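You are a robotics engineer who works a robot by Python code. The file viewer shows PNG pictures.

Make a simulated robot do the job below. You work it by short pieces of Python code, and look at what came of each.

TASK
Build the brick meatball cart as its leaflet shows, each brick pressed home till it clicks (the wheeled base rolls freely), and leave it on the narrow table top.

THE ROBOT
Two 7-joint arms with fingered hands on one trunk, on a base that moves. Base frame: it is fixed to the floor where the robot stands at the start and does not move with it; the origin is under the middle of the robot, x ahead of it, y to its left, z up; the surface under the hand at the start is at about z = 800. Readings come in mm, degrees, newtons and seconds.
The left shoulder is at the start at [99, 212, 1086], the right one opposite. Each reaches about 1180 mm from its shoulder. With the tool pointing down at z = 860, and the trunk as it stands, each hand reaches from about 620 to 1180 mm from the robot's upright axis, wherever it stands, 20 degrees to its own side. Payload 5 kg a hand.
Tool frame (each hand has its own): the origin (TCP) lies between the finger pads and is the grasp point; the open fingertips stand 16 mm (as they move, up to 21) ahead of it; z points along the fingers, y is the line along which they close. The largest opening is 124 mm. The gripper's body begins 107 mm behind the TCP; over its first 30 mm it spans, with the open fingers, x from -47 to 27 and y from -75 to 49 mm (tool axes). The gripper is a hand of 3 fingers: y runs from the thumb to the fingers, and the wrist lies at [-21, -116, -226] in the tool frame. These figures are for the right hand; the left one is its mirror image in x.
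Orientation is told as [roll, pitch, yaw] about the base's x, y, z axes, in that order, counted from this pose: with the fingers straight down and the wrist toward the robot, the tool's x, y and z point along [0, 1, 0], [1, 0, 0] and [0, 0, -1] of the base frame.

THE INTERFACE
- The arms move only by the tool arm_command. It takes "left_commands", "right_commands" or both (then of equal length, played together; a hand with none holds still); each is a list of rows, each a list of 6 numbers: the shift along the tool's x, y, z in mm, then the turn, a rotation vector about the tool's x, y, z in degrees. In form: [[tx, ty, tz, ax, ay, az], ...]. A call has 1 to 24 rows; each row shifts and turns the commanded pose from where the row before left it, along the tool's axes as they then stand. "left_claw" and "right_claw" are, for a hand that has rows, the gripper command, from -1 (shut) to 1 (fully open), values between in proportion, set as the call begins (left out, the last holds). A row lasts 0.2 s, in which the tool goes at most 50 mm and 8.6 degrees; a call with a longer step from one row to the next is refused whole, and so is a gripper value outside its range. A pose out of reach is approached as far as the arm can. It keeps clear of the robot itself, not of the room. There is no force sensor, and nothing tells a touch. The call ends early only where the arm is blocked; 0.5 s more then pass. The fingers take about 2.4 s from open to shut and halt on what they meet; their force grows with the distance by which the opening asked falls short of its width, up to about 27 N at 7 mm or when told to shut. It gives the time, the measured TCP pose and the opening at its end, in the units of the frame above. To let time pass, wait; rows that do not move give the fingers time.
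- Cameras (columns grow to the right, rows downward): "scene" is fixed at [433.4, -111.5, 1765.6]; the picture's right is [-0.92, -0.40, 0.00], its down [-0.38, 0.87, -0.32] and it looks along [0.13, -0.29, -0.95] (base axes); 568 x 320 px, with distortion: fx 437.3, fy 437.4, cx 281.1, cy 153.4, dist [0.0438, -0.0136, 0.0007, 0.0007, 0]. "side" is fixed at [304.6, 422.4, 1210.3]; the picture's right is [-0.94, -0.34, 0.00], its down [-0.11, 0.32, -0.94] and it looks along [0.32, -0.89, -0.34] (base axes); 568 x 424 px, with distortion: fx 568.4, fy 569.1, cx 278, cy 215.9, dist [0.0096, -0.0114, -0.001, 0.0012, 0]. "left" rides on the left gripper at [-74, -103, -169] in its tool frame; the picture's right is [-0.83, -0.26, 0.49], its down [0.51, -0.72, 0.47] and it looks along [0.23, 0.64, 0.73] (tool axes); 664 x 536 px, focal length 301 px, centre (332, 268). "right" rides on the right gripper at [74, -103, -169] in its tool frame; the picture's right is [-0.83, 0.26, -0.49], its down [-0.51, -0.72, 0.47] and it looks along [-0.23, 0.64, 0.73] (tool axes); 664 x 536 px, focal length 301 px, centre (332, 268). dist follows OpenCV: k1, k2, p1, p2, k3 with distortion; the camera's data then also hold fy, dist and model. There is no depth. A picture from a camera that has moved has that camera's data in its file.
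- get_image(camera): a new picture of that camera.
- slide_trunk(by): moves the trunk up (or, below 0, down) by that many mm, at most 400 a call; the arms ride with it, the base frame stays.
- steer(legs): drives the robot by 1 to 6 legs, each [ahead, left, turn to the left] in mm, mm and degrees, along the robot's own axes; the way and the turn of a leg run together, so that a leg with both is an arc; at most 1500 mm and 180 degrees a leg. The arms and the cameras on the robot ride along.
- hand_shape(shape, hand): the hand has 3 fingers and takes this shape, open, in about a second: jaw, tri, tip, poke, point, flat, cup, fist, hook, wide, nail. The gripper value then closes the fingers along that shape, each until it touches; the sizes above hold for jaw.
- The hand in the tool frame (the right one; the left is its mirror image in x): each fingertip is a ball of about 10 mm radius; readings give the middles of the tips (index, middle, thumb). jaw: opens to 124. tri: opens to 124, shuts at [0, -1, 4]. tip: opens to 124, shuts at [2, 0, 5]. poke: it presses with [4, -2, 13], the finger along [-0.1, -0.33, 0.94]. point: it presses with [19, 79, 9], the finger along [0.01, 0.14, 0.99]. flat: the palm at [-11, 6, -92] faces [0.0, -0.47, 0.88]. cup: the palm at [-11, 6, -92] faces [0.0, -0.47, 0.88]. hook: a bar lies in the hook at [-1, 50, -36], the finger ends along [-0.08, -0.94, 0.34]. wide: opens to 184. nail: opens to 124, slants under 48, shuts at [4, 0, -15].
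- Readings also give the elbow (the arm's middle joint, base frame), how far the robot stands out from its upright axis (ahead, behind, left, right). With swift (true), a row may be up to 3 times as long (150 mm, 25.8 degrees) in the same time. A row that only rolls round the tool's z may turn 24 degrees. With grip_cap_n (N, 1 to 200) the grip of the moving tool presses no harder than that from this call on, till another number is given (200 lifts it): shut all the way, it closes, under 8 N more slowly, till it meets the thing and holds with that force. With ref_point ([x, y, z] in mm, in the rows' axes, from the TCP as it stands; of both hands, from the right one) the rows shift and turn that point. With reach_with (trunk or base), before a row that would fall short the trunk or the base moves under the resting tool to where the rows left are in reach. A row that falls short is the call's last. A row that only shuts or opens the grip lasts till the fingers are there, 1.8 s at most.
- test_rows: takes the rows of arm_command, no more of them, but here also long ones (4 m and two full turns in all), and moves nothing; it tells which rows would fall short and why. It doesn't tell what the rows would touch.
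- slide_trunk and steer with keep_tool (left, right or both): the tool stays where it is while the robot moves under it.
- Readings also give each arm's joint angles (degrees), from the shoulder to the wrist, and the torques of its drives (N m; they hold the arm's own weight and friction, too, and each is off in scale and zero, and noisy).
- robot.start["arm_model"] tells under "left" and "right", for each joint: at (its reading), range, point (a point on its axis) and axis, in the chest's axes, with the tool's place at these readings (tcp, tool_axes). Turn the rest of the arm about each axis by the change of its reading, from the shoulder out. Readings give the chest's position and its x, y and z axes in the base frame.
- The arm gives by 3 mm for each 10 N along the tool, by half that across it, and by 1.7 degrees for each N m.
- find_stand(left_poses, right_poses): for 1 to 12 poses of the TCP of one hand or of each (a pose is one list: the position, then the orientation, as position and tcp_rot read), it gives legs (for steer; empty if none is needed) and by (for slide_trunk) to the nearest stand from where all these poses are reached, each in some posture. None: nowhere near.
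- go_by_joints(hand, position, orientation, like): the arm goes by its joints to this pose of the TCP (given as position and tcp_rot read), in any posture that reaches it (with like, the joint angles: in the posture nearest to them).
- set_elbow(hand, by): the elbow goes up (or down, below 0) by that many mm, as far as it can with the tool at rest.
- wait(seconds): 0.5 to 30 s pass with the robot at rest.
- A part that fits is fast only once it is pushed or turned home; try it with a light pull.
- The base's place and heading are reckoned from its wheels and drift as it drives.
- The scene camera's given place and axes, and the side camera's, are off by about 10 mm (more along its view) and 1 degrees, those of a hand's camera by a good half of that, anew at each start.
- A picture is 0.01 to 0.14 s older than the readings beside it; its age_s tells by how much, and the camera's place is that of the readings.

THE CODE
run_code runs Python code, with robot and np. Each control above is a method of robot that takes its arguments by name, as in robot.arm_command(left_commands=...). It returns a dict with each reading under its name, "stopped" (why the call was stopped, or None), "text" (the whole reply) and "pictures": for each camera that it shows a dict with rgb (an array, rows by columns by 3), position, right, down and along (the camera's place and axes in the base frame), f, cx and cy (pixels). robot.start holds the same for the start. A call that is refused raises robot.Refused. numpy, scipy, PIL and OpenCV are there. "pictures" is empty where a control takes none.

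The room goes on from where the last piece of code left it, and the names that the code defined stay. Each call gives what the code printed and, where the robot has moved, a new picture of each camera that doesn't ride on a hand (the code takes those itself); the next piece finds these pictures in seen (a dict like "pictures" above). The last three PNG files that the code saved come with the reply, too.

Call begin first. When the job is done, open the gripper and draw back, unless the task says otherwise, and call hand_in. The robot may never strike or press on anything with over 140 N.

Request:
begin()

```text
The code runs in /workdir/runs/start0.
t: 0.0
left_position: [724.1, -62.9, 1009.2]
left_tcp_rot: [0.0, 0.0, -0.1]
left_opening: 123.5
left_shape: jaw
left_fingertips: [[-9.7, 70.3, 4.2], [15.0, 71.6, 5.8], [0.0, -72.3, 1.2]]
left_joint angles: [111.5, 16.9, -53.9, 109.9, 44.6, -115.2, 65.9]
left_joint torques: [41.64, 1.1, 12.76, 2.36, -0.91, 0.31, -0.02]
left_elbow: [555.4, 323.9, 989.0]
right_position: [570.2, -611.4, 1011.6]
right_tcp_rot: [0.0, 0.1, 0.1]
right_opening: 123.6
right_shape: jaw
right_fingertips: [[8.6, 70.8, 3.8], [-15.8, 72.4, 4.6], [0.1, -71.4, 2.2]]
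right_joint angles: [39.0, 146.7, -37.7, 112.7, -2.6, 21.1, 133.8]
right_joint torques: [19.96, 26.46, 6.99, -12.35, 0.68, -0.99, 0.08]
right_elbow: [110.2, -493.6, 1474.7]
trunk travel left (down, up): [-275.0, 288.0]
robot x, y, heading: [0.6, -2.9, 0.1]
stands out: [820.0, 297.0, 408.0, 714.0]
chest position: [82.3, -0.6, 1098.5]
chest axes: [[0.8074, 0.0, -0.59], [0.0, 1.0, 0.0], [0.59, 0.0, 0.8074]]
at 0 s; pictures: scene, side
```

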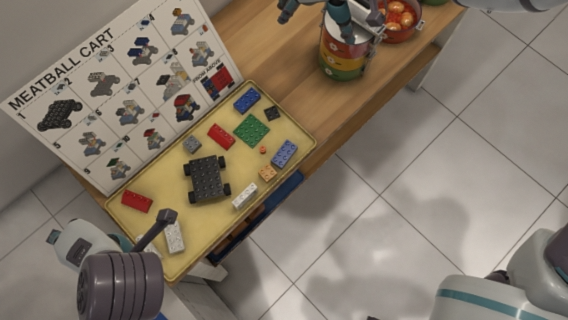

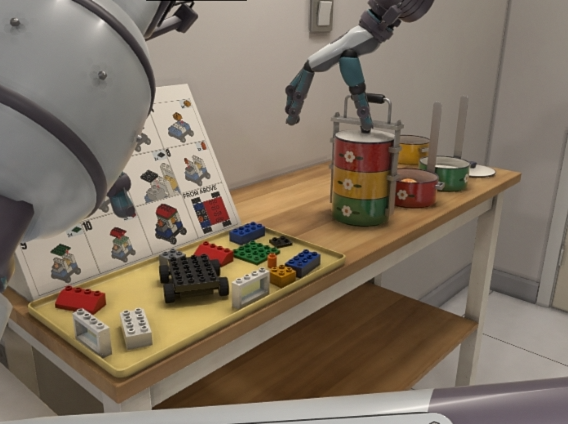

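```python
import numpy as np, json
from PIL import Image
s=robot.start
for k,v in s.items():
    if k not in('pictures','text'): print(k, v if k!='arm_model' else json.dumps(v))
for c in ['left','right']:
    r=robot.get_image(camera=c)
    p=r['pictures'][c]
    print({k:v for k,v in p.items() if k!='rgb'})
    Image.fromarray(p['rgb']).save(f'{c}.png')
p=s['pictures']['scene']
print({k:v for k,v in p.items() if k!='rgb'})
Image.fromarray(p['rgb']).crop((0,0,330,320)).resize((1320,1280),Image.LANCZOS).save('sc.png')
```

```text
stopped None
t 0.0
left_position [724.1, -62.9, 1009.2]
left_tcp_rot [0.0, 0.0, -0.1]
left_opening 123.5
left_shape jaw
left_fingertips [[-9.7, 70.3, 4.2], [15.0, 71.6, 5.8], [0.0, -72.3, 1.2]]
left_joint angles [111.5, 16.9, -53.9, 109.9, 44.6, -115.2, 65.9]
left_joint torques [41.64, 1.1, 12.76, 2.36, -0.91, 0.31, -0.02]
left_elbow [555.4, 323.9, 989.0]
right_position [570.2, -611.4, 1011.6]
right_tcp_rot [0.0, 0.1, 0.1]
right_opening 123.6
right_shape jaw
right_fingertips [[8.6, 70.8, 3.8], [-15.8, 72.4, 4.6], [0.1, -71.4, 2.2]]
right_joint angles [39.0, 146.7, -37.7, 112.7, -2.6, 21.1, 133.8]
right_joint torques [19.96, 26.46, 6.99, -12.35, 0.68, -0.99, 0.08]
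right_elbow [110.2, -493.6, 1474.7]
trunk travel left (down, up) [-275.0, 288.0]
robot x, y, heading [0.6, -2.9, 0.1]
stands out [820.0, 297.0, 408.0, 714.0]
chest position [82.3, -0.6, 1098.5]
chest axes [[0.8074, 0.0, -0.59], [0.0, 1.0, 0.0], [0.59, 0.0, 0.8074]]
arm_model {"left": {"at": [111.46, 16.93, -53.93, 109.92, 44.6, -115.17, 65.91], "range": [[-66.0, 170.0], [-23.0, 147.0], [-147.0, 147.0], [2.0, 144.0], [-164.0, 164.0], [-115.0, 115.0], [-172.0, 172.0]], "point": [[20.0, 127.9, 0.0], [20.0, 211.7, 0.0], [147.8, 253.5, 50.2], [446.1, 323.2, 190.2], [433.8, 206.9, 277.2], [343.7, -41.3, 420.3], [396.4, -41.3, 404.4]], "axis": [[0.0, -1.0, 0.0], [-0.3658, 0.0, 0.9307], [-0.8904, -0.2912, -0.35], [0.4552, -0.5632, -0.6896], [0.2999, 0.8262, -0.4768], [-0.2646, -0.4082, -0.8737], [-0.9571, 0.0, 0.2898]], "slides": [false, false, false, false, false, false, false], "tcp": [570.3, -62.6, 306.6], "tool_axes": [[0.0, 1.0, 0.0], [0.8074, 0.0, 0.5899], [0.5899, 0.0, -0.8074]]}, "right": {"at": [38.96, 146.68, -37.66, 112.67, -2.58, 21.07, 133.84], "range": [[-66.0, 170.0], [-23.0, 147.0], [-147.0, 147.0], [2.0, 144.0], [-164.0, 164.0], [-115.0, 115.0], [-172.0, 172.0]], "point": [[20.0, -128.0, 0.0], [20.0, -211.7, 0.0], [-55.4, -290.6, 93.2], [-201.7, -492.9, 319.3], [-71.2, -554.8, 339.6], [218.6, -632.7, 330.1], [271.3, -632.7, 314.1]], "axis": [[0.0, -1.0, 0.0], [-0.7776, 0.0, -0.6288], [-0.5254, -0.5494, 0.6497], [0.2016, 0.6615, 0.7223], [0.9653, -0.2593, -0.0319], [0.2089, 0.6925, 0.6905], [0.9571, 0.0001, -0.2896]], "slides": [false, false, false, false, false, false, false], "tcp": [445.2, -611.3, 216.3], "tool_axes": [[0.0, 1.0, 0.0001], [0.8073, 0.0, 0.5901], [0.5901, 0.0001, -0.8073]]}}
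{'position': array([ 621.7, -137.2, 1178.8]), 'right': array([-0.262 , -0.8306, -0.4914]), 'down': array([-0.7224,  0.5064, -0.4708]), 'along': array([ 0.64  ,  0.2316, -0.7327]), 'f': 301.0, 'cx': 332.0, 'cy': 268.0, 'age_s': 0.019}
{'position': array([ 467.5, -536.8, 1179.9]), 'right': array([ 0.2619, -0.8303,  0.492 ]), 'down': array([-0.7202, -0.5074, -0.473 ]), 'along': array([ 0.6424, -0.2305, -0.7309]), 'f': 301.0, 'cx': 332.0, 'cy': 268.0, 'age_s': 0.041}
{'position': array([ 433.4, -111.5, 1765.6]), 'right': array([-0.9161, -0.401 ,  0.    ]), 'down': array([-0.3805,  0.8692, -0.3157]), 'along': array([ 0.1266, -0.2892, -0.9489]), 'f': 437.3, 'cx': 281.1, 'cy': 153.4, 'fy': 437.4, 'dist': array([ 0.0438, -0.0136,  0.0007,  0.0007,  0.    ]), 'model': 'radial', 'age_s': 0.059}
at 0 s; pictures: left.png, right.png, sc.png
```

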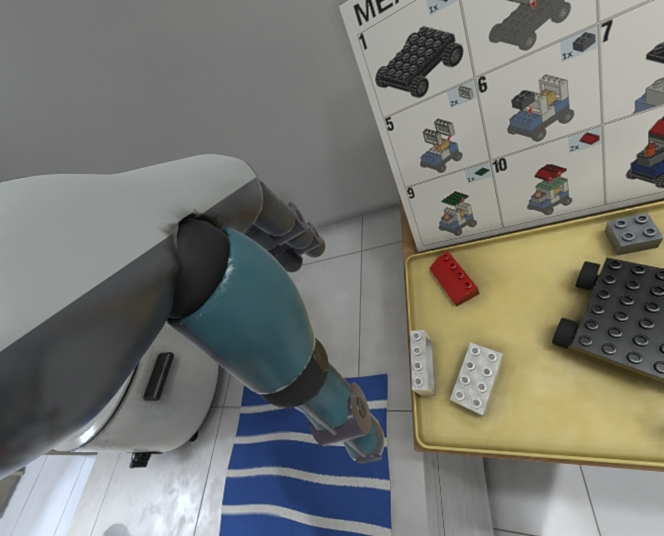

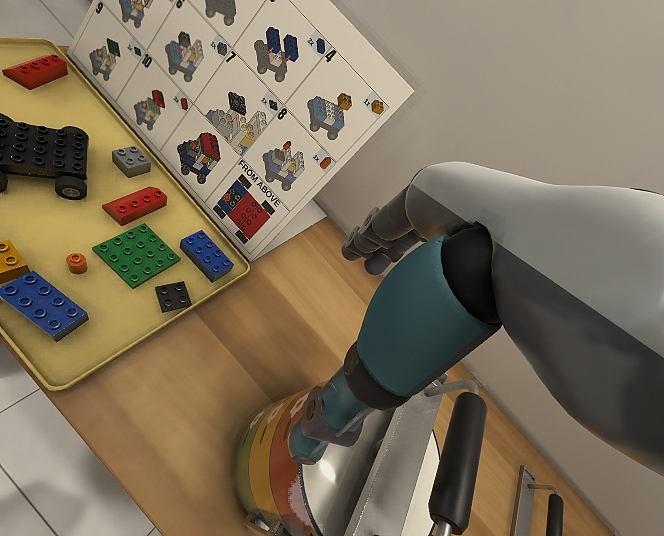

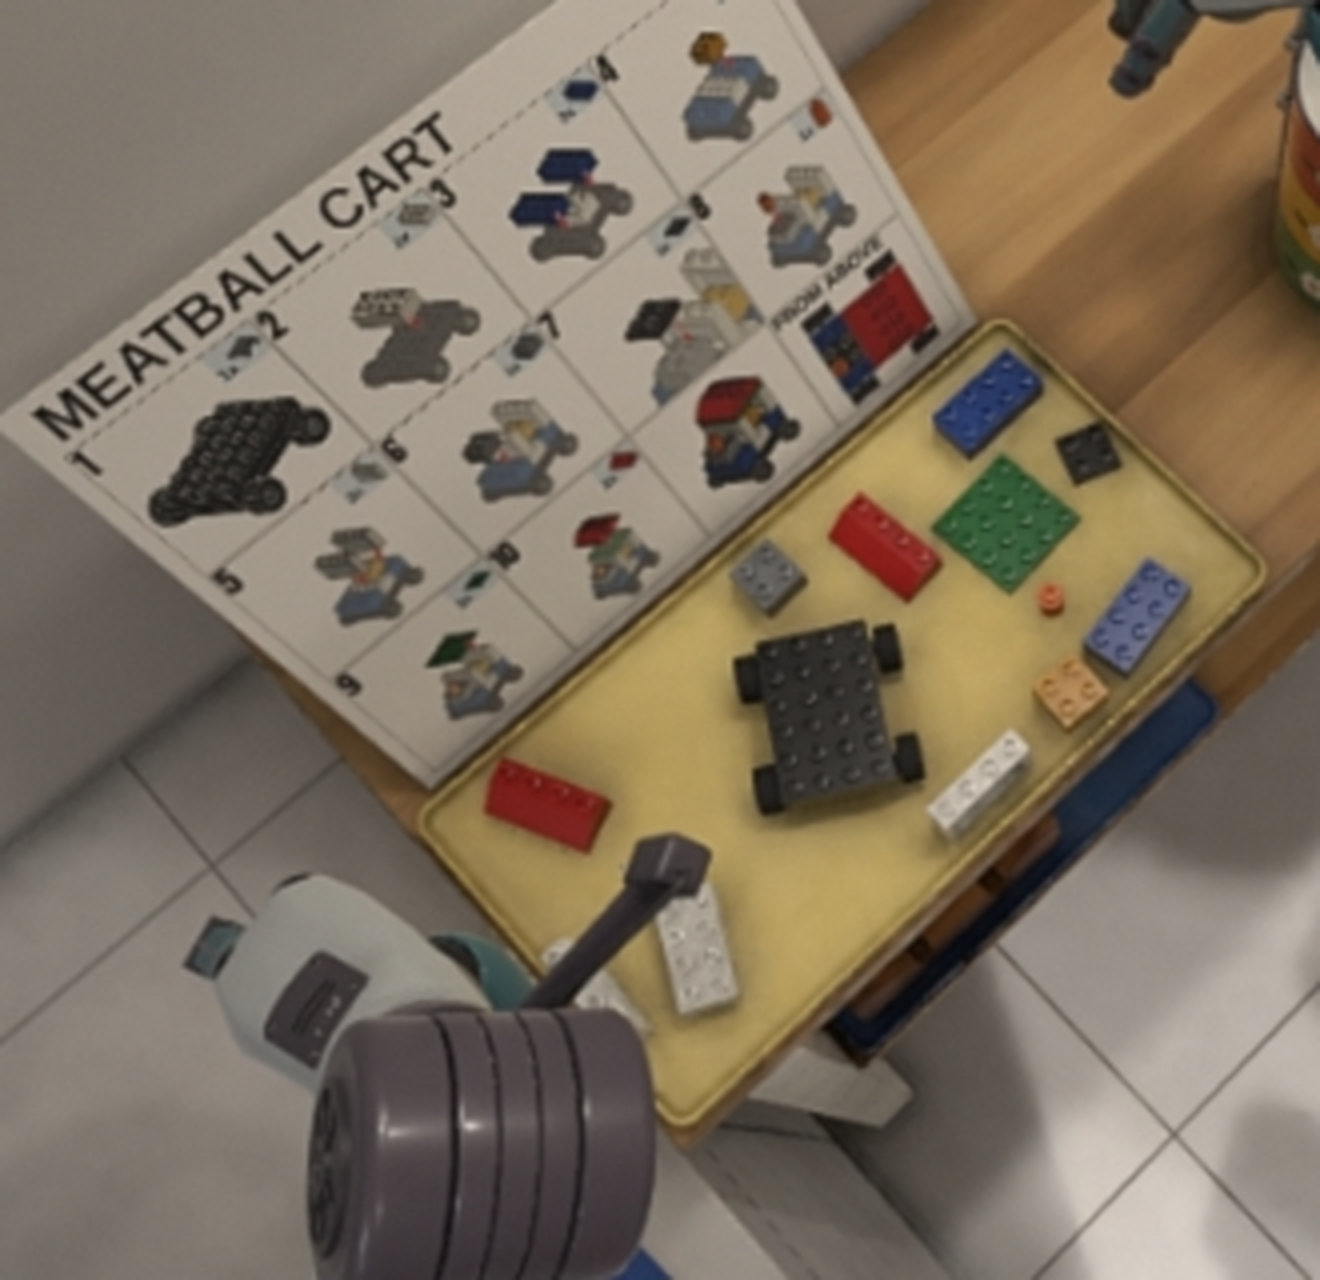

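```python
import cv2, time
from scipy.spatial.transform import Rotation as Rot
from PIL import ImageDraw
np.set_printoptions(precision=2,suppress=True,linewidth=150)
R0=np.array([[0,1,0],[1,0,0],[0,0,-1.]]).T
def rpy2R(r): return Rot.from_euler('xyz',r,degrees=True).as_matrix()@R0
def R2rpy(R): return Rot.from_matrix(R@R0.T).as_euler('xyz',degrees=True)
def camK(p):
    return np.array([[p['f'],0,p['cx']],[0,p.get('fy',p['f']),p['cy']],[0,0,1.]]), np.array(p.get('dist',np.zeros(5)),float)
def camR(p): return np.array([p['right'],p['down'],p['along']],float).T
def ray(p,uv):
    K,d=camK(p)
    n=cv2.undistortPoints(np.array(uv,float).reshape(-1,1,2),K,d).reshape(-1,2)
    v=np.c_[n,np.ones(len(n))]@camR(p).T
    return v/np.linalg.norm(v,axis=1)[:,None]
def onz(p,uv,z):
    v=ray(p,uv);o=np.array(p['position'],float)
    return o+v*((z-o[2])/v[:,2])[:,None]
def proj(p,X):
    K,d=camK(p);X=np.array(X,float).reshape(-1,3)
    c=(X-np.array(p['position']))@camR(p)
    return cv2.projectPoints(c,np.zeros(3),np.zeros(3),K,d)[0].reshape(-1,2)
def tri(obs):
    A=np.zeros((3,3));b=np.zeros(3)
    for p,uv in obs:
        v=ray(p,uv)[0];M=np.eye(3)-np.outer(v,v);A+=M;b+=M@np.array(p['position'])
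    X=np.linalg.solve(A,b)
    return X,[float(np.linalg.norm(proj(p,X)[0]-uv)) for p,uv in obs]
sc=robot.start['pictures']['scene'];sd=robot.start['pictures']['side']
pts=dict(trayBL=(420,820),trayFL=(680,1130),trayFR=(1268,575),trayBR=(995,318),base=(825,710),red1=(548,800),white=(695,950),win1=(590,980),win2=(980,780),grey=(768,575),red2=(885,545),green=(1005,522),blue1=(988,400),black=(1088,452),orange=(1050,598),blue2=(1138,615),yellow=(1070,692),leafBL=(432,785),leafBR=(975,320))
for k,v in pts.items(): print(k,onz(sc,np.array(v)/4,815)[0])
print(tri([(sc,np.array((1268,575))/4),(sd,(347,259))]))
print(tri([(sc,np.array((680,1130))/4),(sd,(116,378))]))
print(tri([(sc,np.array((420,820))/4),(sd,(27,305))]))
print(tri([(sc,np.array((1050,598))/4),(sd,(272,258))]))
Image.fromarray(sd['rgb']).crop((0,70,380,424)).resize((1520,1416),Image.LANCZOS).save('sd.png')
```

```text
trayBL [ 865.95 -137.55  815.  ]
trayFL [658.32 -50.41 815.  ]
trayFR [ 493.77 -455.92  815.  ]
trayBR [ 707.81 -542.71  815.  ]
base [ 691.45 -281.52  815.  ]
red1 [ 807.72 -174.93  815.  ]
white [ 695.04 -134.79  815.  ]
win1 [738.65 -98.75 815.  ]
win2 [ 594.62 -280.    815.  ]
grey [ 757.75 -340.37  815.  ]
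red2 [ 704.24 -383.95  815.  ]
green [ 646.53 -424.84  815.  ]
blue1 [ 688.63 -491.59  815.  ]
black [ 620.27 -484.74  815.  ]
orange [ 603.17 -392.73  815.  ]
blue2 [ 552.75 -403.57  815.  ]
yellow [ 569.66 -346.22  815.  ]
leafBL [ 870.11 -157.04  815.  ]
leafBR [ 718.33 -536.62  815.  ]
(array([ 494.04, -456.07,  814.42]), [0.10671958775153571, 0.1341100519004764])
(array([666.72, -46.39, 806.98]), [3.5717509509504257, 6.308189496575253])
(array([ 871.08, -132.77,  820.6 ]), [4.233044029906397, 6.4242517805261885])
(array([ 603.19, -388.15,  828.05]), [1.0888392766132924, 1.4785520712387585])
at 0 s; pictures: sd.png
```

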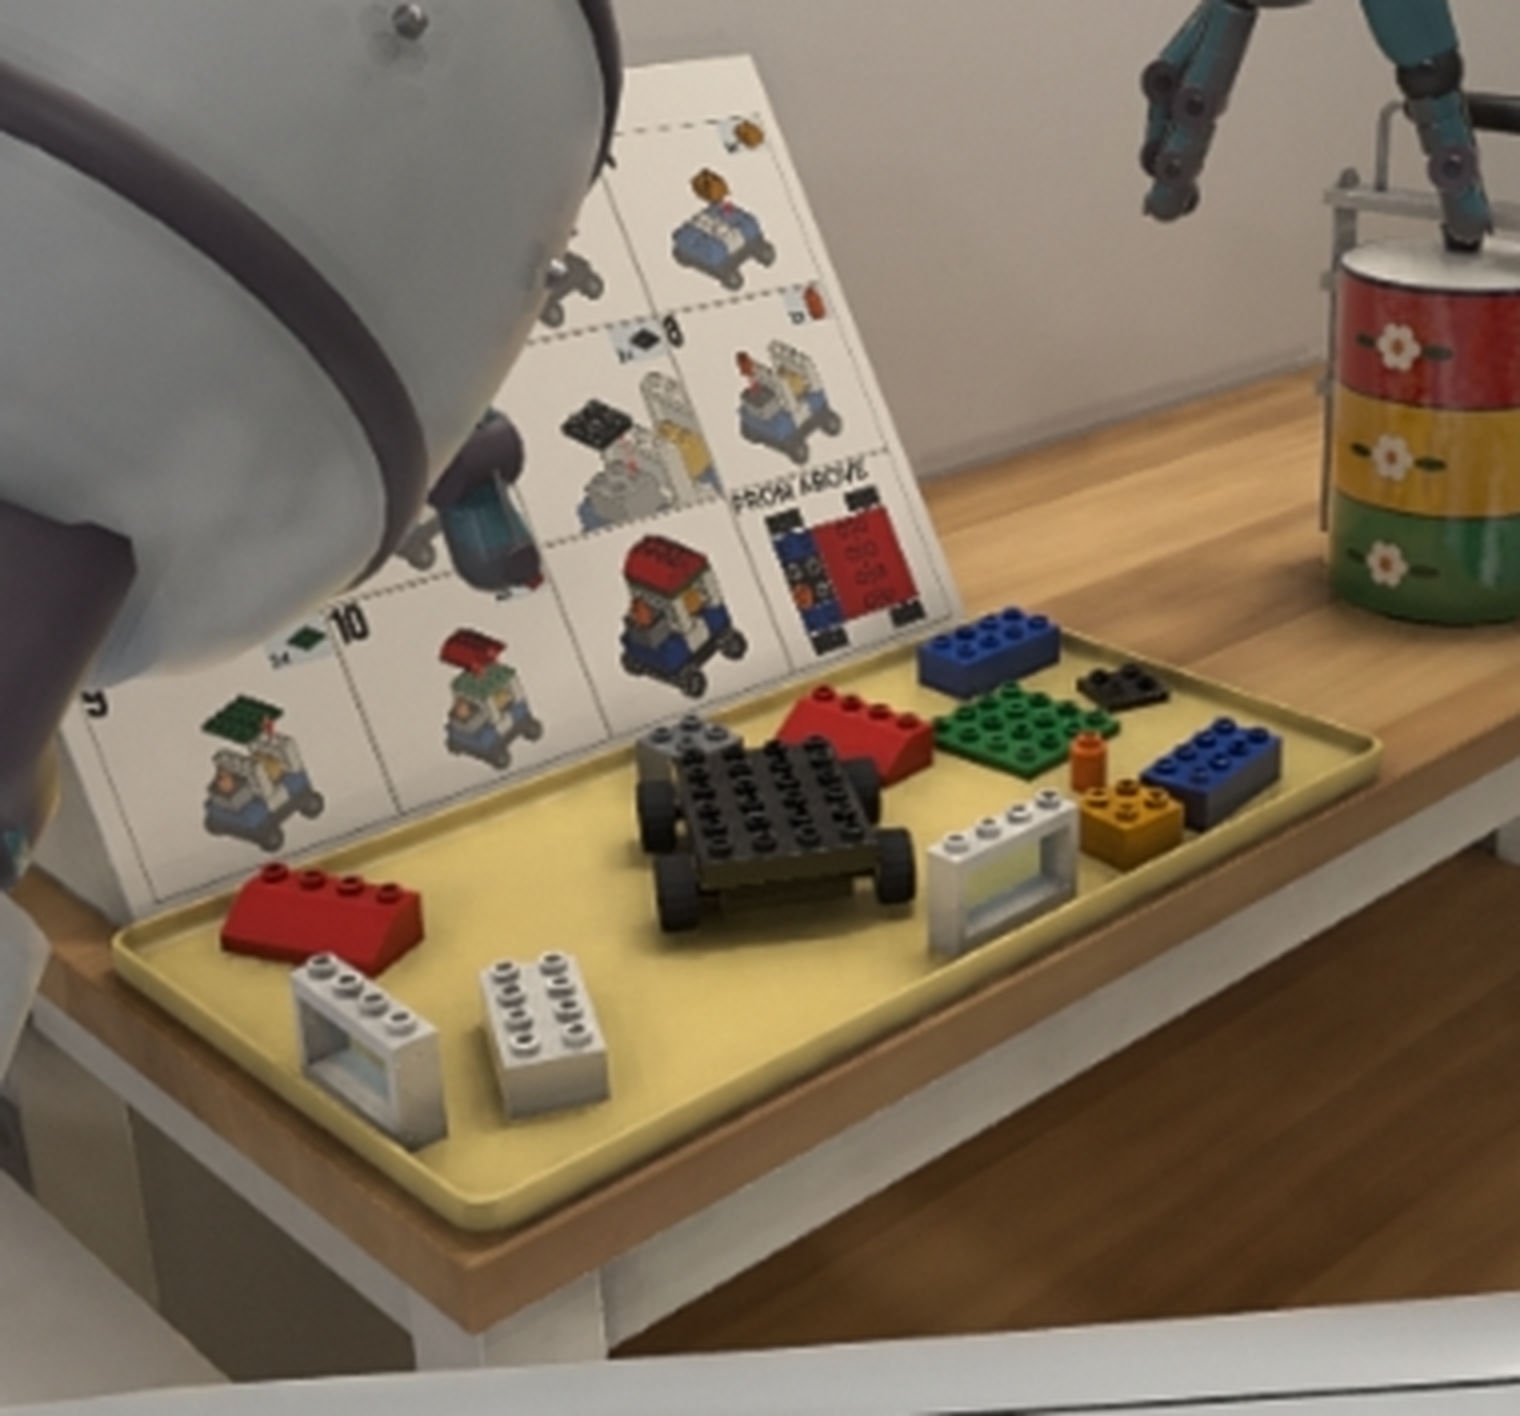

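```python
L=robot.get_image(camera='left')['pictures']['left'];Rr=robot.get_image(camera='right')['pictures']['right']
print('TR',tri([(sd,(187.5,84.2)),(Rr,(414,91))]))
print('TL',tri([(sc,(-0.5,103)),(L,(339,5))]))
print('BL',tri([(sc,(108,196)),(L,(418,252))]))
print('BR',tri([(sc,(244,80)),(Rr,(250,261)),(sd,(241,224))]))
print('orange',tri([(sc,np.array((1050,598))/4),(sd,(272,256)),(Rr,(76,259))]))
def crop(p,box,s=4,name='c.png'):
    im=Image.fromarray(p['rgb']).crop(box);im=im.resize((int(im.width*s),int(im.height*s)),Image.BICUBIC);im.save(name);return im
crop(L,(330,0,664,270),4,'a.png');crop(Rr,(60,0,420,350),4,'b.png')
```

```text
TR (array([ 855.93, -590.66, 1074.74]), [1.8643716449984866, 3.742453646953865])
TL (array([ 998.73, -208.89, 1079.47]), [1.9054808692901548, 3.360434780784281])
BL (array([ 850.73, -152.52,  857.34]), [1.4517657839718683, 2.437973098637811])
BR (array([ 718.56, -533.34,  820.7 ]), [1.109870126912222, 2.2418333948846736, 2.839479784700598])
orange (array([ 602.51, -386.68,  832.45]), [1.1618053676763547, 1.5505576942466983, 0.12187470667949911])
at 0 s; pictures: a.png, b.png
```

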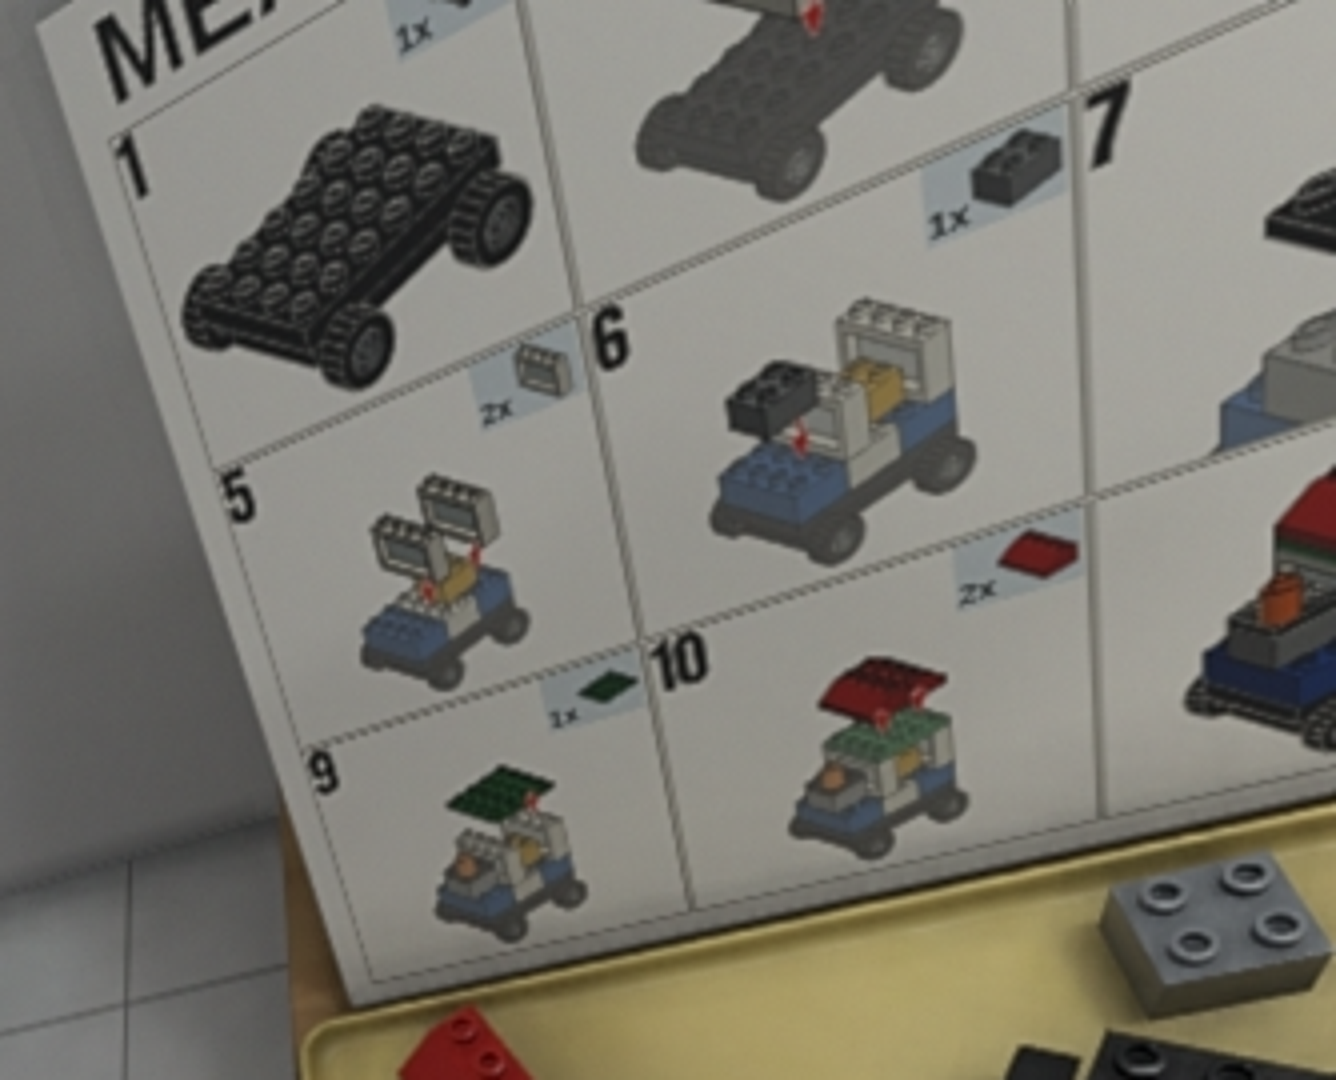

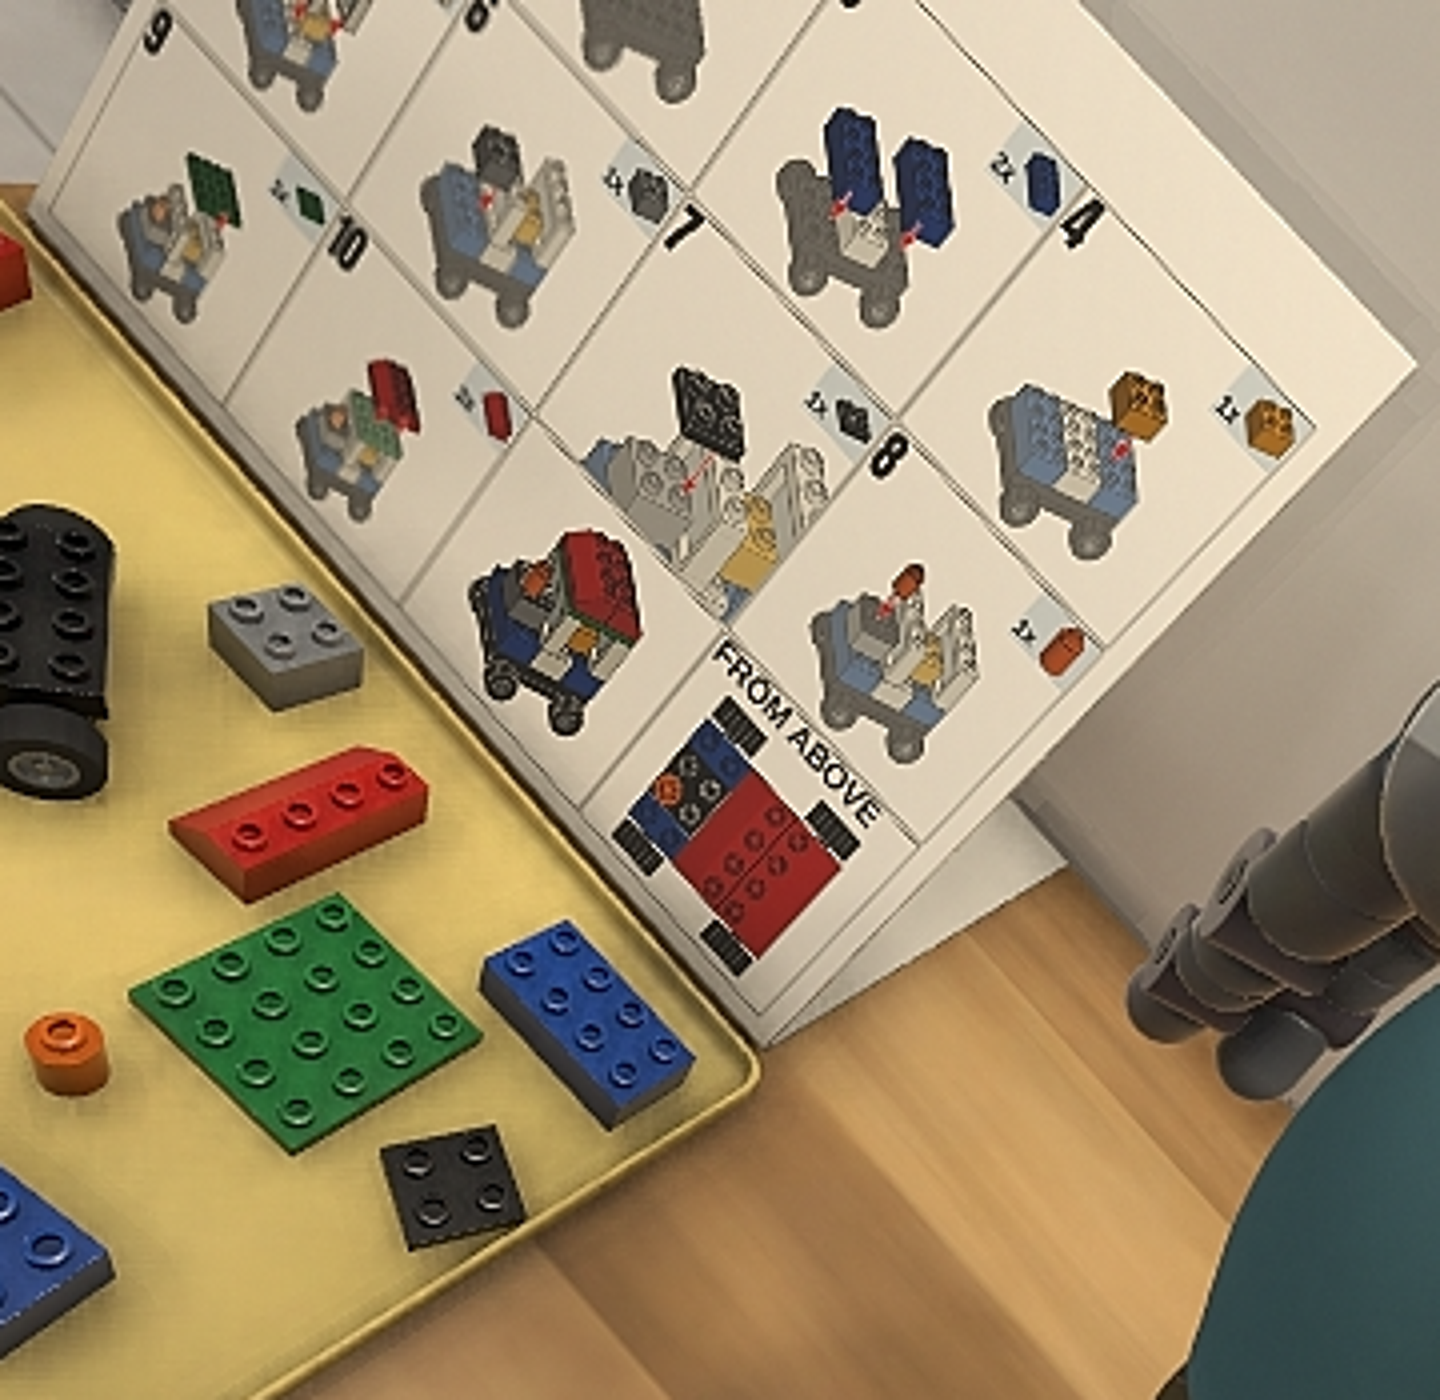

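```python
ST={'last':robot.start}
def upd(r):
    ST['last']=r
    if r.get('stopped'): print('STOPPED:',r['stopped'])
    return r
def pose(h,r=None):
    r=r or ST['last']
    return np.array(r[h+'_position'],float),rpy2R(r[h+'_tcp_rot'])
def mkrows(p0,Ra,p1,Rb,step=30,astep=7,n=None):
    rv=Rot.from_matrix(Ra.T@Rb).as_rotvec()
    if n is None: n=max(1,int(np.ceil(np.linalg.norm(p1-p0)/step)),int(np.ceil(np.degrees(np.linalg.norm(rv))/astep)))
    rows=[];R=Ra.copy();dR=Rot.from_rotvec(rv/n).as_matrix()
    for i in range(n):
        rows.append([float(x) for x in np.r_[R.T@((p1-p0)/n),np.degrees(rv/n)]]);R=R@dR
    return rows
def cmd(h,rows,claw=None,**kw):
    r=None
    for i in range(0,len(rows),24):
        a={h+'_commands':rows[i:i+24]}
        if claw is not None:a[h+'_claw']=float(claw)
        r=upd(robot.arm_command(**a,**kw))
        if r.get('stopped'):break
    return r
def move(h,p,R=None,step=30,astep=7,claw=None,fix=0,**kw):
    p0,Ra=pose(h);p=np.array(p,float)
    if R is None:R=Ra
    elif np.ndim(R)==1:R=rpy2R(R)
    r=cmd(h,mkrows(p0,Ra,p,R,step,astep),claw,**kw)
    for i in range(fix):
        if r.get('stopped'):break
        p0,Ra=pose(h)
        if np.linalg.norm(p0-p)<0.3 and np.degrees(Rot.from_matrix(Ra.T@R).magnitude())<0.2:break
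        r=cmd(h,mkrows(p0,Ra,p,R,step,astep))
    return r
def show(h):
    r=ST['last'];print(h,'t',r['t'],r[h+'_position'],r[h+'_tcp_rot'],'open',r[h+'_opening'],'q',r[h+'_joint angles'],'elb',r[h+'_elbow'])
def snap(c,name=None):
    r=robot.get_image(camera=c);p=r['pictures'][c]
    if 'left_position' in r: ST['last']=r
    if c in('left','right'): p['tp'],p['tR']=pose(c)
    if name:Image.fromarray(p['rgb']).save(name)
    return p
r=robot.get_image(camera='left');print(r.keys());print(r['text'])
r=move('right',pose('right')[0]+[0,0,110]);print(r['text']);print(r['pictures'].keys())
r=move('left',pose('left')[0]+[0,0,60]);show('left');show('right')
```

```text
dict_keys(['stopped', 'text', 'taken', 'pictures'])
taken
t: 1.4
left_position: [724.5, -62.9, 1008.8]
left_tcp_rot: [0.0, 0.0, -0.1]
left_opening: 123.5
left_shape: jaw
left_fingertips: [[-9.7, 70.3, 4.2], [15.0, 71.6, 5.8], [0.0, -72.3, 1.2]]
left_joint angles: [111.4, 16.9, -53.9, 109.9, 44.6, -115.1, 65.9]
left_joint torques: [42.06, 1.19, 12.9, 2.28, -0.85, 0.31, -0.04]
left_elbow: [555.4, 323.9, 989.0]
right_position: [571.5, -610.0, 1120.1]
right_tcp_rot: [0.0, 0.1, 0.1]
right_opening: 123.5
right_shape: jaw
right_fingertips: [[8.6, 70.8, 3.8], [-15.8, 72.4, 4.6], [0.1, -71.4, 2.2]]
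right_joint angles: [46.8, 147.0, -32.2, 106.6, -18.3, 34.5, 151.4]
right_joint torques: [15.87, 25.26, 7.75, -14.32, 0.82, -1.11, 0.02]
right_elbow: [53.8, -492.5, 1474.7]
right joints allow a turn about the tool's z of: [10.0, -360.0]
trunk travel left (down, up): [-275.0, 288.0]
robot x, y, heading: [0.6, -2.9, 0.1]
stands out: [820.0, 297.0, 408.0, 705.0]
chest position: [82.7, -0.7, 1098.6]
chest axes: [[0.8073, 0.0001, -0.5902], [0.0, 1.0, 0.0001], [0.5902, -0.0001, 0.8073]]
dict_keys([])
left t 2.3 [724.9, -63.3, 1066.6] [0.1, 0.1, -0.1] open 123.7 q [122.1, 19.2, -58.8, 107.0, 54.8, -112.3, 69.7] elb [559.8, 339.8, 1072.3]
right t 2.3 [571.2, -609.9, 1119.9] [0.0, 0.1, 0.1] open 123.5 q [46.9, 147.0, -32.2, 106.6, -18.2, 34.6, 151.3] elb [55.8, -484.2, 1476.4]
at 2 s; pictures: scene, side
```

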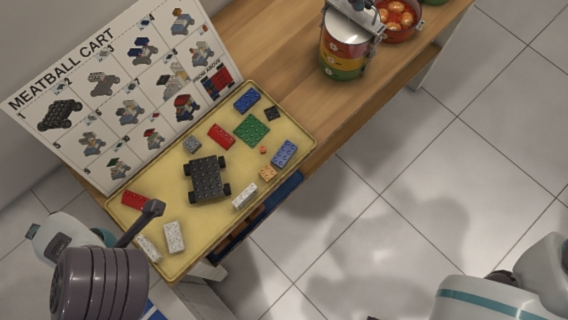

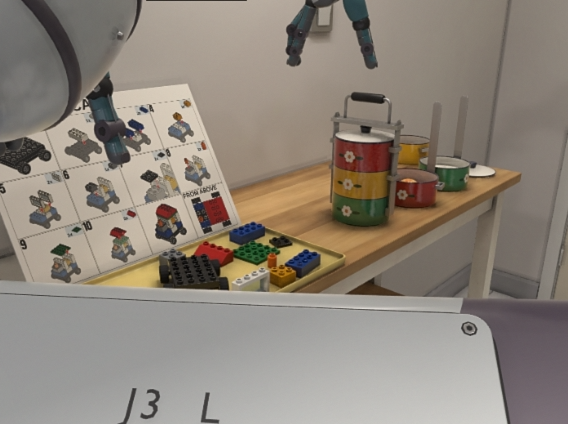

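```python
from scipy.optimize import least_squares
AM=robot.start['arm_model']
def fk(h,q,chest=None,allp=False):
    m=AM[h];R=np.eye(3);t=np.zeros(3);P=[]
    for i in range(7):
        a=np.array(m['axis'][i]);a=a/np.linalg.norm(a);c=np.array(m['point'][i])
        P.append(R@c+t)
        Ri=Rot.from_rotvec(a*np.radians(q[i]-m['at'][i])).as_matrix()
        t=t+R@(c-Ri@c);R=R@Ri
    p=R@np.array(m['tcp'])+t;Rt=R@np.array(m['tool_axes']).T
    if chest is None: chest=getchest()
    cp,cR=chest
    if allp:return cp+cR@p,cR@Rt,np.array([cp+cR@x for x in P])
    return cp+cR@p,cR@Rt
def getchest():
    r=ST['last'];return np.array(r['chest position']),np.array(r['chest axes']).T
for h in('left','right'):
    p,R,P=fk(h,ST['last'][h+'_joint angles'],allp=True);print(p,R2rpy(R),P)
def ik(h,p,R,q0,chest=None,w=0.02):
    rg=np.array(AM[h]['range']);mid=rg.mean(1);half=(rg[:,1]-rg[:,0])/2
    def f(q):
        a,B=fk(h,q,chest)
        return np.r_[a-p,np.degrees(Rot.from_matrix(B.T@R).as_rotvec())*3,w*30*((q-mid)/half)**3]
    s=least_squares(f,np.clip(q0,rg[:,0]+1,rg[:,1]-1),bounds=(rg[:,0],rg[:,1]),max_nfev=60)
    return s.x,np.linalg.norm(s.fun[:6]),np.minimum(s.x-rg[:,0],rg[:,1]-s.x).min()
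print(robot.find_stand(left_poses=[[700,-280,830,0,0,-22],[700,-150,830,0,0,-22],[620,-450,830,0,0,-22]],right_poses=[[700,-280,830,0,0,-22],[700,-150,830,0,0,-22],[620,-450,830,0,0,-22]])['text'])
```

```text
[ 724.64  -62.31 1067.48] [ 0.1   0.03 -0.  ] [[  98.74  127.3  1086.19]
 [  98.74  211.1  1086.19]
 [ 233.93  258.31 1076.48]
 [ 560.79  339.38 1071.75]
 [ 600.46  219.52 1144.59]
 [ 608.86  -41.41 1293.05]
 [ 642.01  -41.34 1249.11]]
[ 569.74 -611.28 1119.17] [0.01 0.03 0.  ] [[  98.74 -128.6  1086.19]
 [  98.74 -212.3  1086.19]
 [  76.36 -290.53 1204.41]
 [  55.95 -488.98 1475.79]
 [ 185.92 -550.82 1452.21]
 [ 454.06 -632.69 1344.8 ]
 [ 487.15 -632.7  1300.77]]
legs: []
by: 0.0
at 2 s; pictures: scene, side
```

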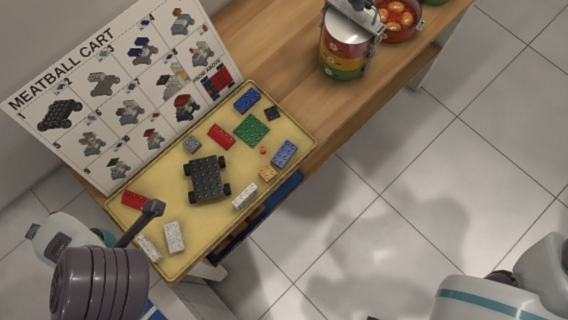

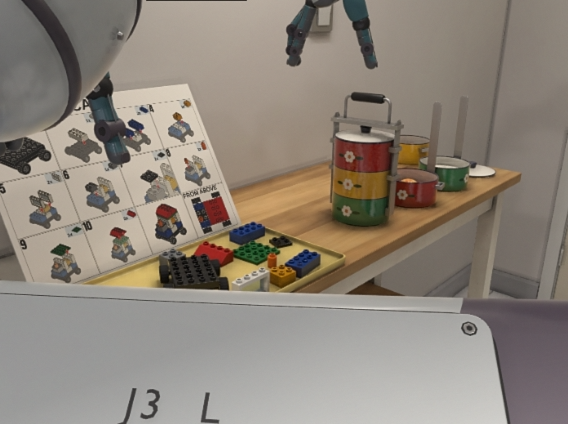

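```python
rng=np.random.default_rng(0)
def bestik(h,p,R,chest=None,n=6,seeds=[]):
    rg=np.array(AM[h]['range']);out=[]
    for q0 in list(seeds)+[rng.uniform(rg[:,0],rg[:,1]) for i in range(n)]:
        q,e,m=ik(h,p,R,q0,chest)
        if e<1:out.append((m,q))
    out.sort(key=lambda x:-x[0]);return out
t0=time.time()
for x in(700,850):
  for y in (0,-200):
    print(x,y)
    for yaw in(-90,-45,0,45,90,135):
        o=bestik('right',np.array([x,y,830.]),rpy2R([0,0,yaw]),n=3,seeds=[[60,60,-40,90,0,20,60]])
        print('  ',yaw,[(round(m),np.round(q).astype(int).tolist()) for m,q in o[:2]])
print(time.time()-t0)
```

```text
700 0
   -90 [(4, [143, 12, -114, 96, 98, -105, 168])]
   -45 [(14, [138, 22, -106, 112, 69, -101, 134])]
   0 [(24, [119, 35, -86, 120, -132, 89, -96]), (24, [129, 35, -97, 120, -128, 83, -90])]
   45 [(28, [108, 41, -73, 116, 63, -68, 29]), (26, [84, 28, -42, 116, 52, -89, 15])]
   90 [(23, [114, 39, -78, 103, -80, 64, 149]), (3, [-37, 144, 64, 103, -54, 41, 137])]
   135 [(33, [123, 30, -89, 88, -56, 82, 100]), (25, [113, 29, -74, 88, 114, -90, -76])]
700 -200
   -90 [(9, [144, 35, -116, 109, 86, -106, 159]), (9, [143, 36, -115, 109, 85, -106, 159])]
   -45 [(10, [-30, 137, 58, 122, 65, -88, 125]), (7, [119, 48, -86, 122, 52, -108, 112])]
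   0 [(19, [108, 59, -72, 125, 50, -81, 66]), (19, [110, 59, -76, 125, 50, -80, 67])]
   45 [(27, [-38, 118, 66, 117, 85, -42, 12]), (1, [68, 29, -9, 117, -125, 101, 171])]
   90 [(41, [110, 57, -73, 103, -70, 70, 130]), (32, [92, 51, -47, 103, -81, 83, 134])]
   135 [(23, [119, 47, -84, 90, -58, 92, 89]), (21, [117, 47, -80, 90, 121, -94, -90])]
850 0
   -90 [(11, [139, 5, -116, 69, -88, 104, -32]), (8, [136, 6, -112, 69, 88, -107, 148])]
   -45 [(28, [142, 15, -116, 88, -107, 86, -61]), (7, [118, 19, -83, 88, 47, -108, 107])]
   0 [(40, [124, 29, -91, 97, 53, -75, 73]), (35, [118, 29, -83, 97, 49, -80, 69])]
   45 [(0, [85, 11, -26, 91, -139, 93, 172])]
   90 [(42, [120, 28, -83, 74, -69, 67, 130]), (41, [118, 28, -80, 74, -72, 68, 131])]
   135 [(22, [125, 15, -93, 51, -52, 93, 81]), (17, [120, 14, -80, 51, 117, -98, -96])]
850 -200
   -90 [(13, [140, 26, -116, 82, -97, 102, -38]), (11, [138, 27, -112, 82, 80, -104, 142])]
   -45 [(7, [105, 36, -64, 98, 36, -108, 89]), (6, [77, -8, -2, 98, -35, -109, 30])]
   0 [(41, [111, 48, -74, 102, 52, -74, 54]), (20, [83, 30, -30, 102, 31, -95, 32])]
   45 [(49, [103, 47, -59, 92, 78, -66, -6]), (13, [-33, 134, 56, 92, 110, -34, -10])]
   90 [(43, [122, 43, -86, 74, -60, 72, 115]), (41, [119, 42, -81, 74, -64, 74, 117])]
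   135 [(11, [119, 29, -79, 55, -64, 104, 75]), (10, [119, 29, -77, 55, 115, -105, -105])]
21.613462686538696
at 2 s; pictures: none, as the robot has not moved
```

```python
print('handle',tri([(sd,(353,96)),(Rr,(470,400))]),tri([(sd,(386,98)),(Rr,(445,520))]))
r=move('right',[600,-520,1130],[0,0,0]);show('right')
r=upd(robot.steer(legs=[[-100,40,0],[0,0,-22]]));print(r['text'])
```

```text
handle (array([ 544.65, -679.73, 1057.86]), [0.2910417160596022, 1.1054593878796168]) (array([ 481.71, -660.83, 1059.66]), [1.8705873124544292, 10.630582820552902])
right t 3.7 [598.8, -520.1, 1128.5] [-0.1, 0.1, 0.1] open 123.5 q [46.5, 146.8, -21.7, 112.4, -32.0, 33.1, 171.9] elb [62.0, -485.4, 1480.2]
t: 6.5
left_position: [544.7, -298.4, 1068.0]
left_tcp_rot: [0.0, 0.0, -22.5]
left_opening: 123.7
left_shape: jaw
left_fingertips: [[-9.7, 70.3, 4.2], [15.6, 71.9, 5.2], [0.0, -72.3, 1.2]]
left_joint angles: [122.0, 19.2, -58.8, 107.0, 54.7, -112.2, 69.8]
left_joint torques: [42.07, 1.41, 13.12, -0.18, -0.95, 0.29, -0.05]
left_elbow: [548.9, 135.0, 1073.0]
right_position: [250.9, -671.9, 1128.3]
right_tcp_rot: [-0.1, -0.1, -22.7]
right_opening: 123.6
right_shape: jaw
right_fingertips: [[8.6, 70.8, 3.8], [-15.8, 72.4, 4.6], [0.1, -71.4, 2.2]]
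right_joint angles: [46.5, 146.8, -21.7, 112.4, -31.9, 33.1, 171.8]
right_joint torques: [18.65, 22.24, 8.36, -14.12, 0.46, -1.53, -0.08]
right_elbow: [-233.3, -433.2, 1480.1]
trunk travel left (down, up): [-275.0, 288.0]
robot x, y, heading: [-98.5, 37.2, -22.8]
stands out: [820.0, 297.0, 424.0, 616.0]
chest position: [-25.0, 5.6, 1098.5]
chest axes: [[0.7454, -0.3108, -0.5898], [0.3851, 0.9229, 0.0003], [0.5442, -0.2273, 0.8076]]
at 6 s; pictures: scene, side
```

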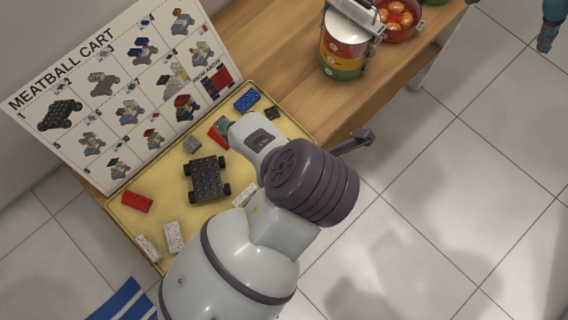

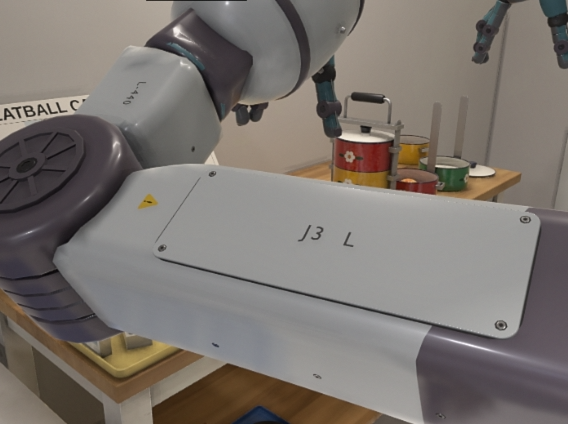

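```python
HD=-22.8;O=np.array([-98.5,37.2,0]);RW=Rot.from_euler('z',HD,degrees=True).as_matrix()
def W(u,v=None,z=None):
    x=np.array(u,float) if v is None else np.array([u,v,z],float)
    return x@RW.T+O
def toW(p): return (np.array(p,float)-O)@RW
def WR(roll=0,pitch=0,yaw=0): return RW@rpy2R([roll,pitch,yaw])
def showW(h):
    r=ST['last'];p,R=pose(h);print(h,'t',r['t'],'W',toW(p),R2rpy(RW.T@R),'open',r[h+'_opening'],'q',np.round(r[h+'_joint angles']).astype(int).tolist(),'elb',toW(r[h+'_elbow']).round())
for n,p in dict(TR=[855.93,-590.66,1074.74],TL=[998.73,-208.89,1079.47],BR=[718.56,-533.34,820.7],tiffin=[510,-670,1058]).items():print(n,toW(p))
showW('left');showW('right')
r=move('left',W(760,380,1080),WR(0,0,-20));showW('left')
print(bestik('right',W(760,-150,1100),WR(0,-30,10),seeds=[[111,48,-74,102,52,-74,54]])[:4])
print(bestik('right',W(960,-100,1000),WR(0,-60,0),seeds=[[111,48,-74,102,52,-74,54]])[:4])
```

```text
TR [1123.16 -208.94 1074.74]
TL [1106.86  198.33 1079.47]
BR [ 974.31 -209.34  820.7 ]
tiffin [ 835.   -416.14 1058.  ]
left t 6.5 W [ 722.99  -60.13 1068.  ] [0.  0.  0.3] open 123.7 q [122, 19, -59, 107, 55, -112, 70] elb [ 559.  341. 1073.]
right t 6.5 W [ 596.89 -518.3  1128.3 ] [-0.1 -0.1  0.1] open 123.6 q [46, 147, -22, 112, -32, 33, 172] elb [  58. -486. 1480.]
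left t 9.9 W [ 761.74  380.84 1076.9 ] [ -0.3  -0.2 -19.9] open 123.7 q [119, 64, -52, 100, 83, -85, 13] elb [ 335.  633. 1072.]
[(np.float64(17.733442447805373), array([ 125.72,   57.14,  -67.32,  126.27, -134.56,   72.51, -118.92])), (np.float64(17.732323037537398), array([ 133.03,   58.44,  -75.96,  126.27, -133.76,   69.35, -115.68])), (np.float64(17.719750792090338), array([118.07,  54.95, -58.1 , 126.28,  44.3 , -76.17,  57.29])), (np.float64(6.097654053059344), array([  85.85,   -0.21,    0.12,  126.28,    9.42, -108.9 ,   -0.96]))]
[(np.float64(39.14330564600897), array([ 76.87,  18.1 , -28.01, 104.86, -18.64, -49.22,  42.63])), (np.float64(39.14329033272327), array([ 76.91,  18.18, -28.1 , 104.86, -18.65, -49.25,  42.75])), (np.float64(39.137897136710265), array([ 98.23,  37.46, -61.61, 104.86, -18.41, -58.77,  76.76])), (np.float64(6.272327036865306), array([-43.82, 140.73,  68.42, 104.85, -11.6 , -67.31, 111.4 ]))]
at 10 s; pictures: scene, side
```

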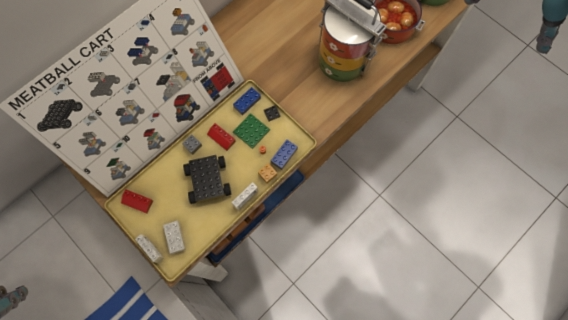

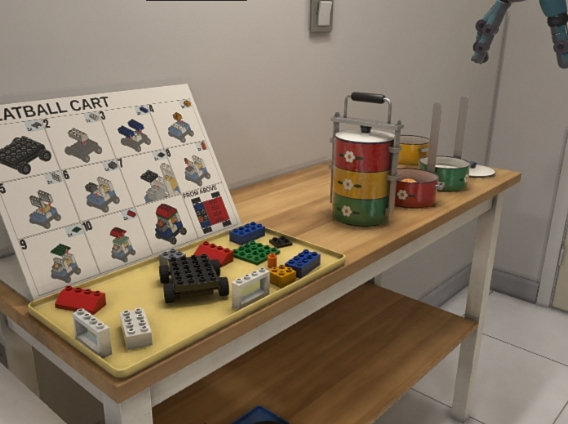

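```python
r=move('right',W(620,-400,1200),WR(0,-15,0));showW('right')
o=bestik('right',W(700,-250,1200),WR(0,-40,0),seeds=[[98,37,-61,104,-18,-58,76],[118,55,-58,126,44,-76,57]]);print([(round(m),q.round()) for m,q in o[:5]])
```

```text
right t 10.5 W [ 600.83 -504.71 1136.9 ] [ 0.3 -1.9  1.1] open 123.6 q [48, 147, -21, 113, -31, 32, 172] elb [  52. -482. 1478.]
[(11, array([  27.,  123.,   31.,  133., -135.,   51.,  -88.])), (11, array([-13., 110.,  79., 133.,  47., -68.,  73.])), (11, array([ 23., 120.,  36., 133.,  46., -54.,  88.])), (11, array([ 31., 127.,  25., 133.,  44., -48.,  96.])), (11, array([121.,  66., -49., 133.,  44., -81.,  60.]))]
at 10 s; pictures: scene, side
```

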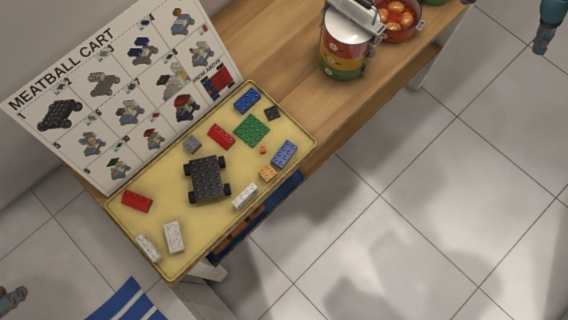

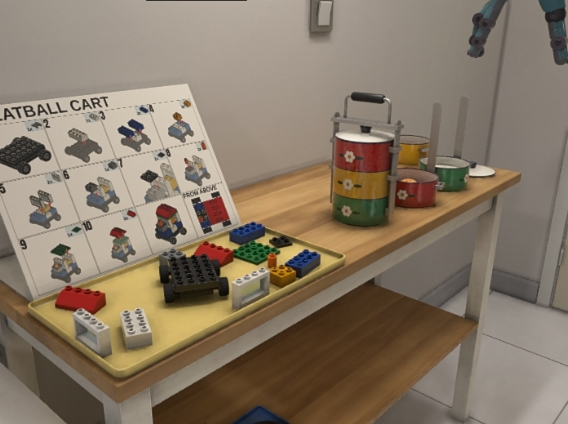

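```python
print(r['text'][:400]);print([k for k in r.keys()])
tp=W(620,-520,1230);tR=WR(0,-10,0)
q,e,m=ik('right',tp,tR,[118,75,-58,126,44,-76,30]);print(q,e,m)
try:
    r=upd(robot.go_by_joints(hand='right',position=tp.tolist(),orientation=R2rpy(tR).tolist(),like=q.tolist()));showW('right');print(r['text'][:200])
except robot.Refused as ex: print(ex)
```

```text
t: 10.5
left_position: [751.0, 93.1, 1077.1]
left_tcp_rot: [-0.2, -0.1, -42.6]
left_opening: 123.7
left_shape: jaw
left_fingertips: [[-9.7, 70.3, 4.2], [15.6, 71.9, 5.2], [0.0, -72.3, 1.2]]
left_joint angles: [118.8, 64.0, -52.2, 100.1, 82.9, -85.1, 13.5]
left_joint torques: [32.2, 5.18, 14.15, 0.14, 0.11, 0.97, 0.03]
left_elbow: [454.1, 493.0, 1072.9]
right_position: [259.8, -660.9, 1136.9]
right
['stopped', 'text', 't', 'left_position', 'left_tcp_rot', 'left_opening', 'left_shape', 'left_fingertips', 'left_joint angles', 'left_joint torques', 'left_elbow', 'right_position', 'right_tcp_rot', 'right_opening', 'right_shape', 'right_fingertips', 'right_joint angles', 'right_joint torques', 'right_elbow', 'right hand out of reach, approached as far as the arm can', "right joints allow a turn about the tool's z of", 'trunk travel left (down, up)', 'robot x, y, heading', 'stands out', 'chest position', 'chest axes', 'pictures']
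[124.76  81.05 -40.03 106.86  83.99 -93.66  22.64] 0.001789844980829781 21.342937169645495
right t 15.4 W [ 619.15 -519.89 1229.6 ] [ 0.1 -9.9  0.1] open 123.6 q [56, 128, -6, 107, 120, -49, 13] elb [  31. -589. 1372.]
t: 15.4
left_position: [751.3, 91.7, 1078.1]
left_tcp_rot: [-0.2, -0.1, -42.6]
left_opening: 123.7
left_shape: jaw
left_fingertips: [[-9.7, 70.3, 4.2], [15.6, 71.9, 5.2], [0.0, -72.3, 1.2]]
left_joint
at 15 s; pictures: scene, side
```

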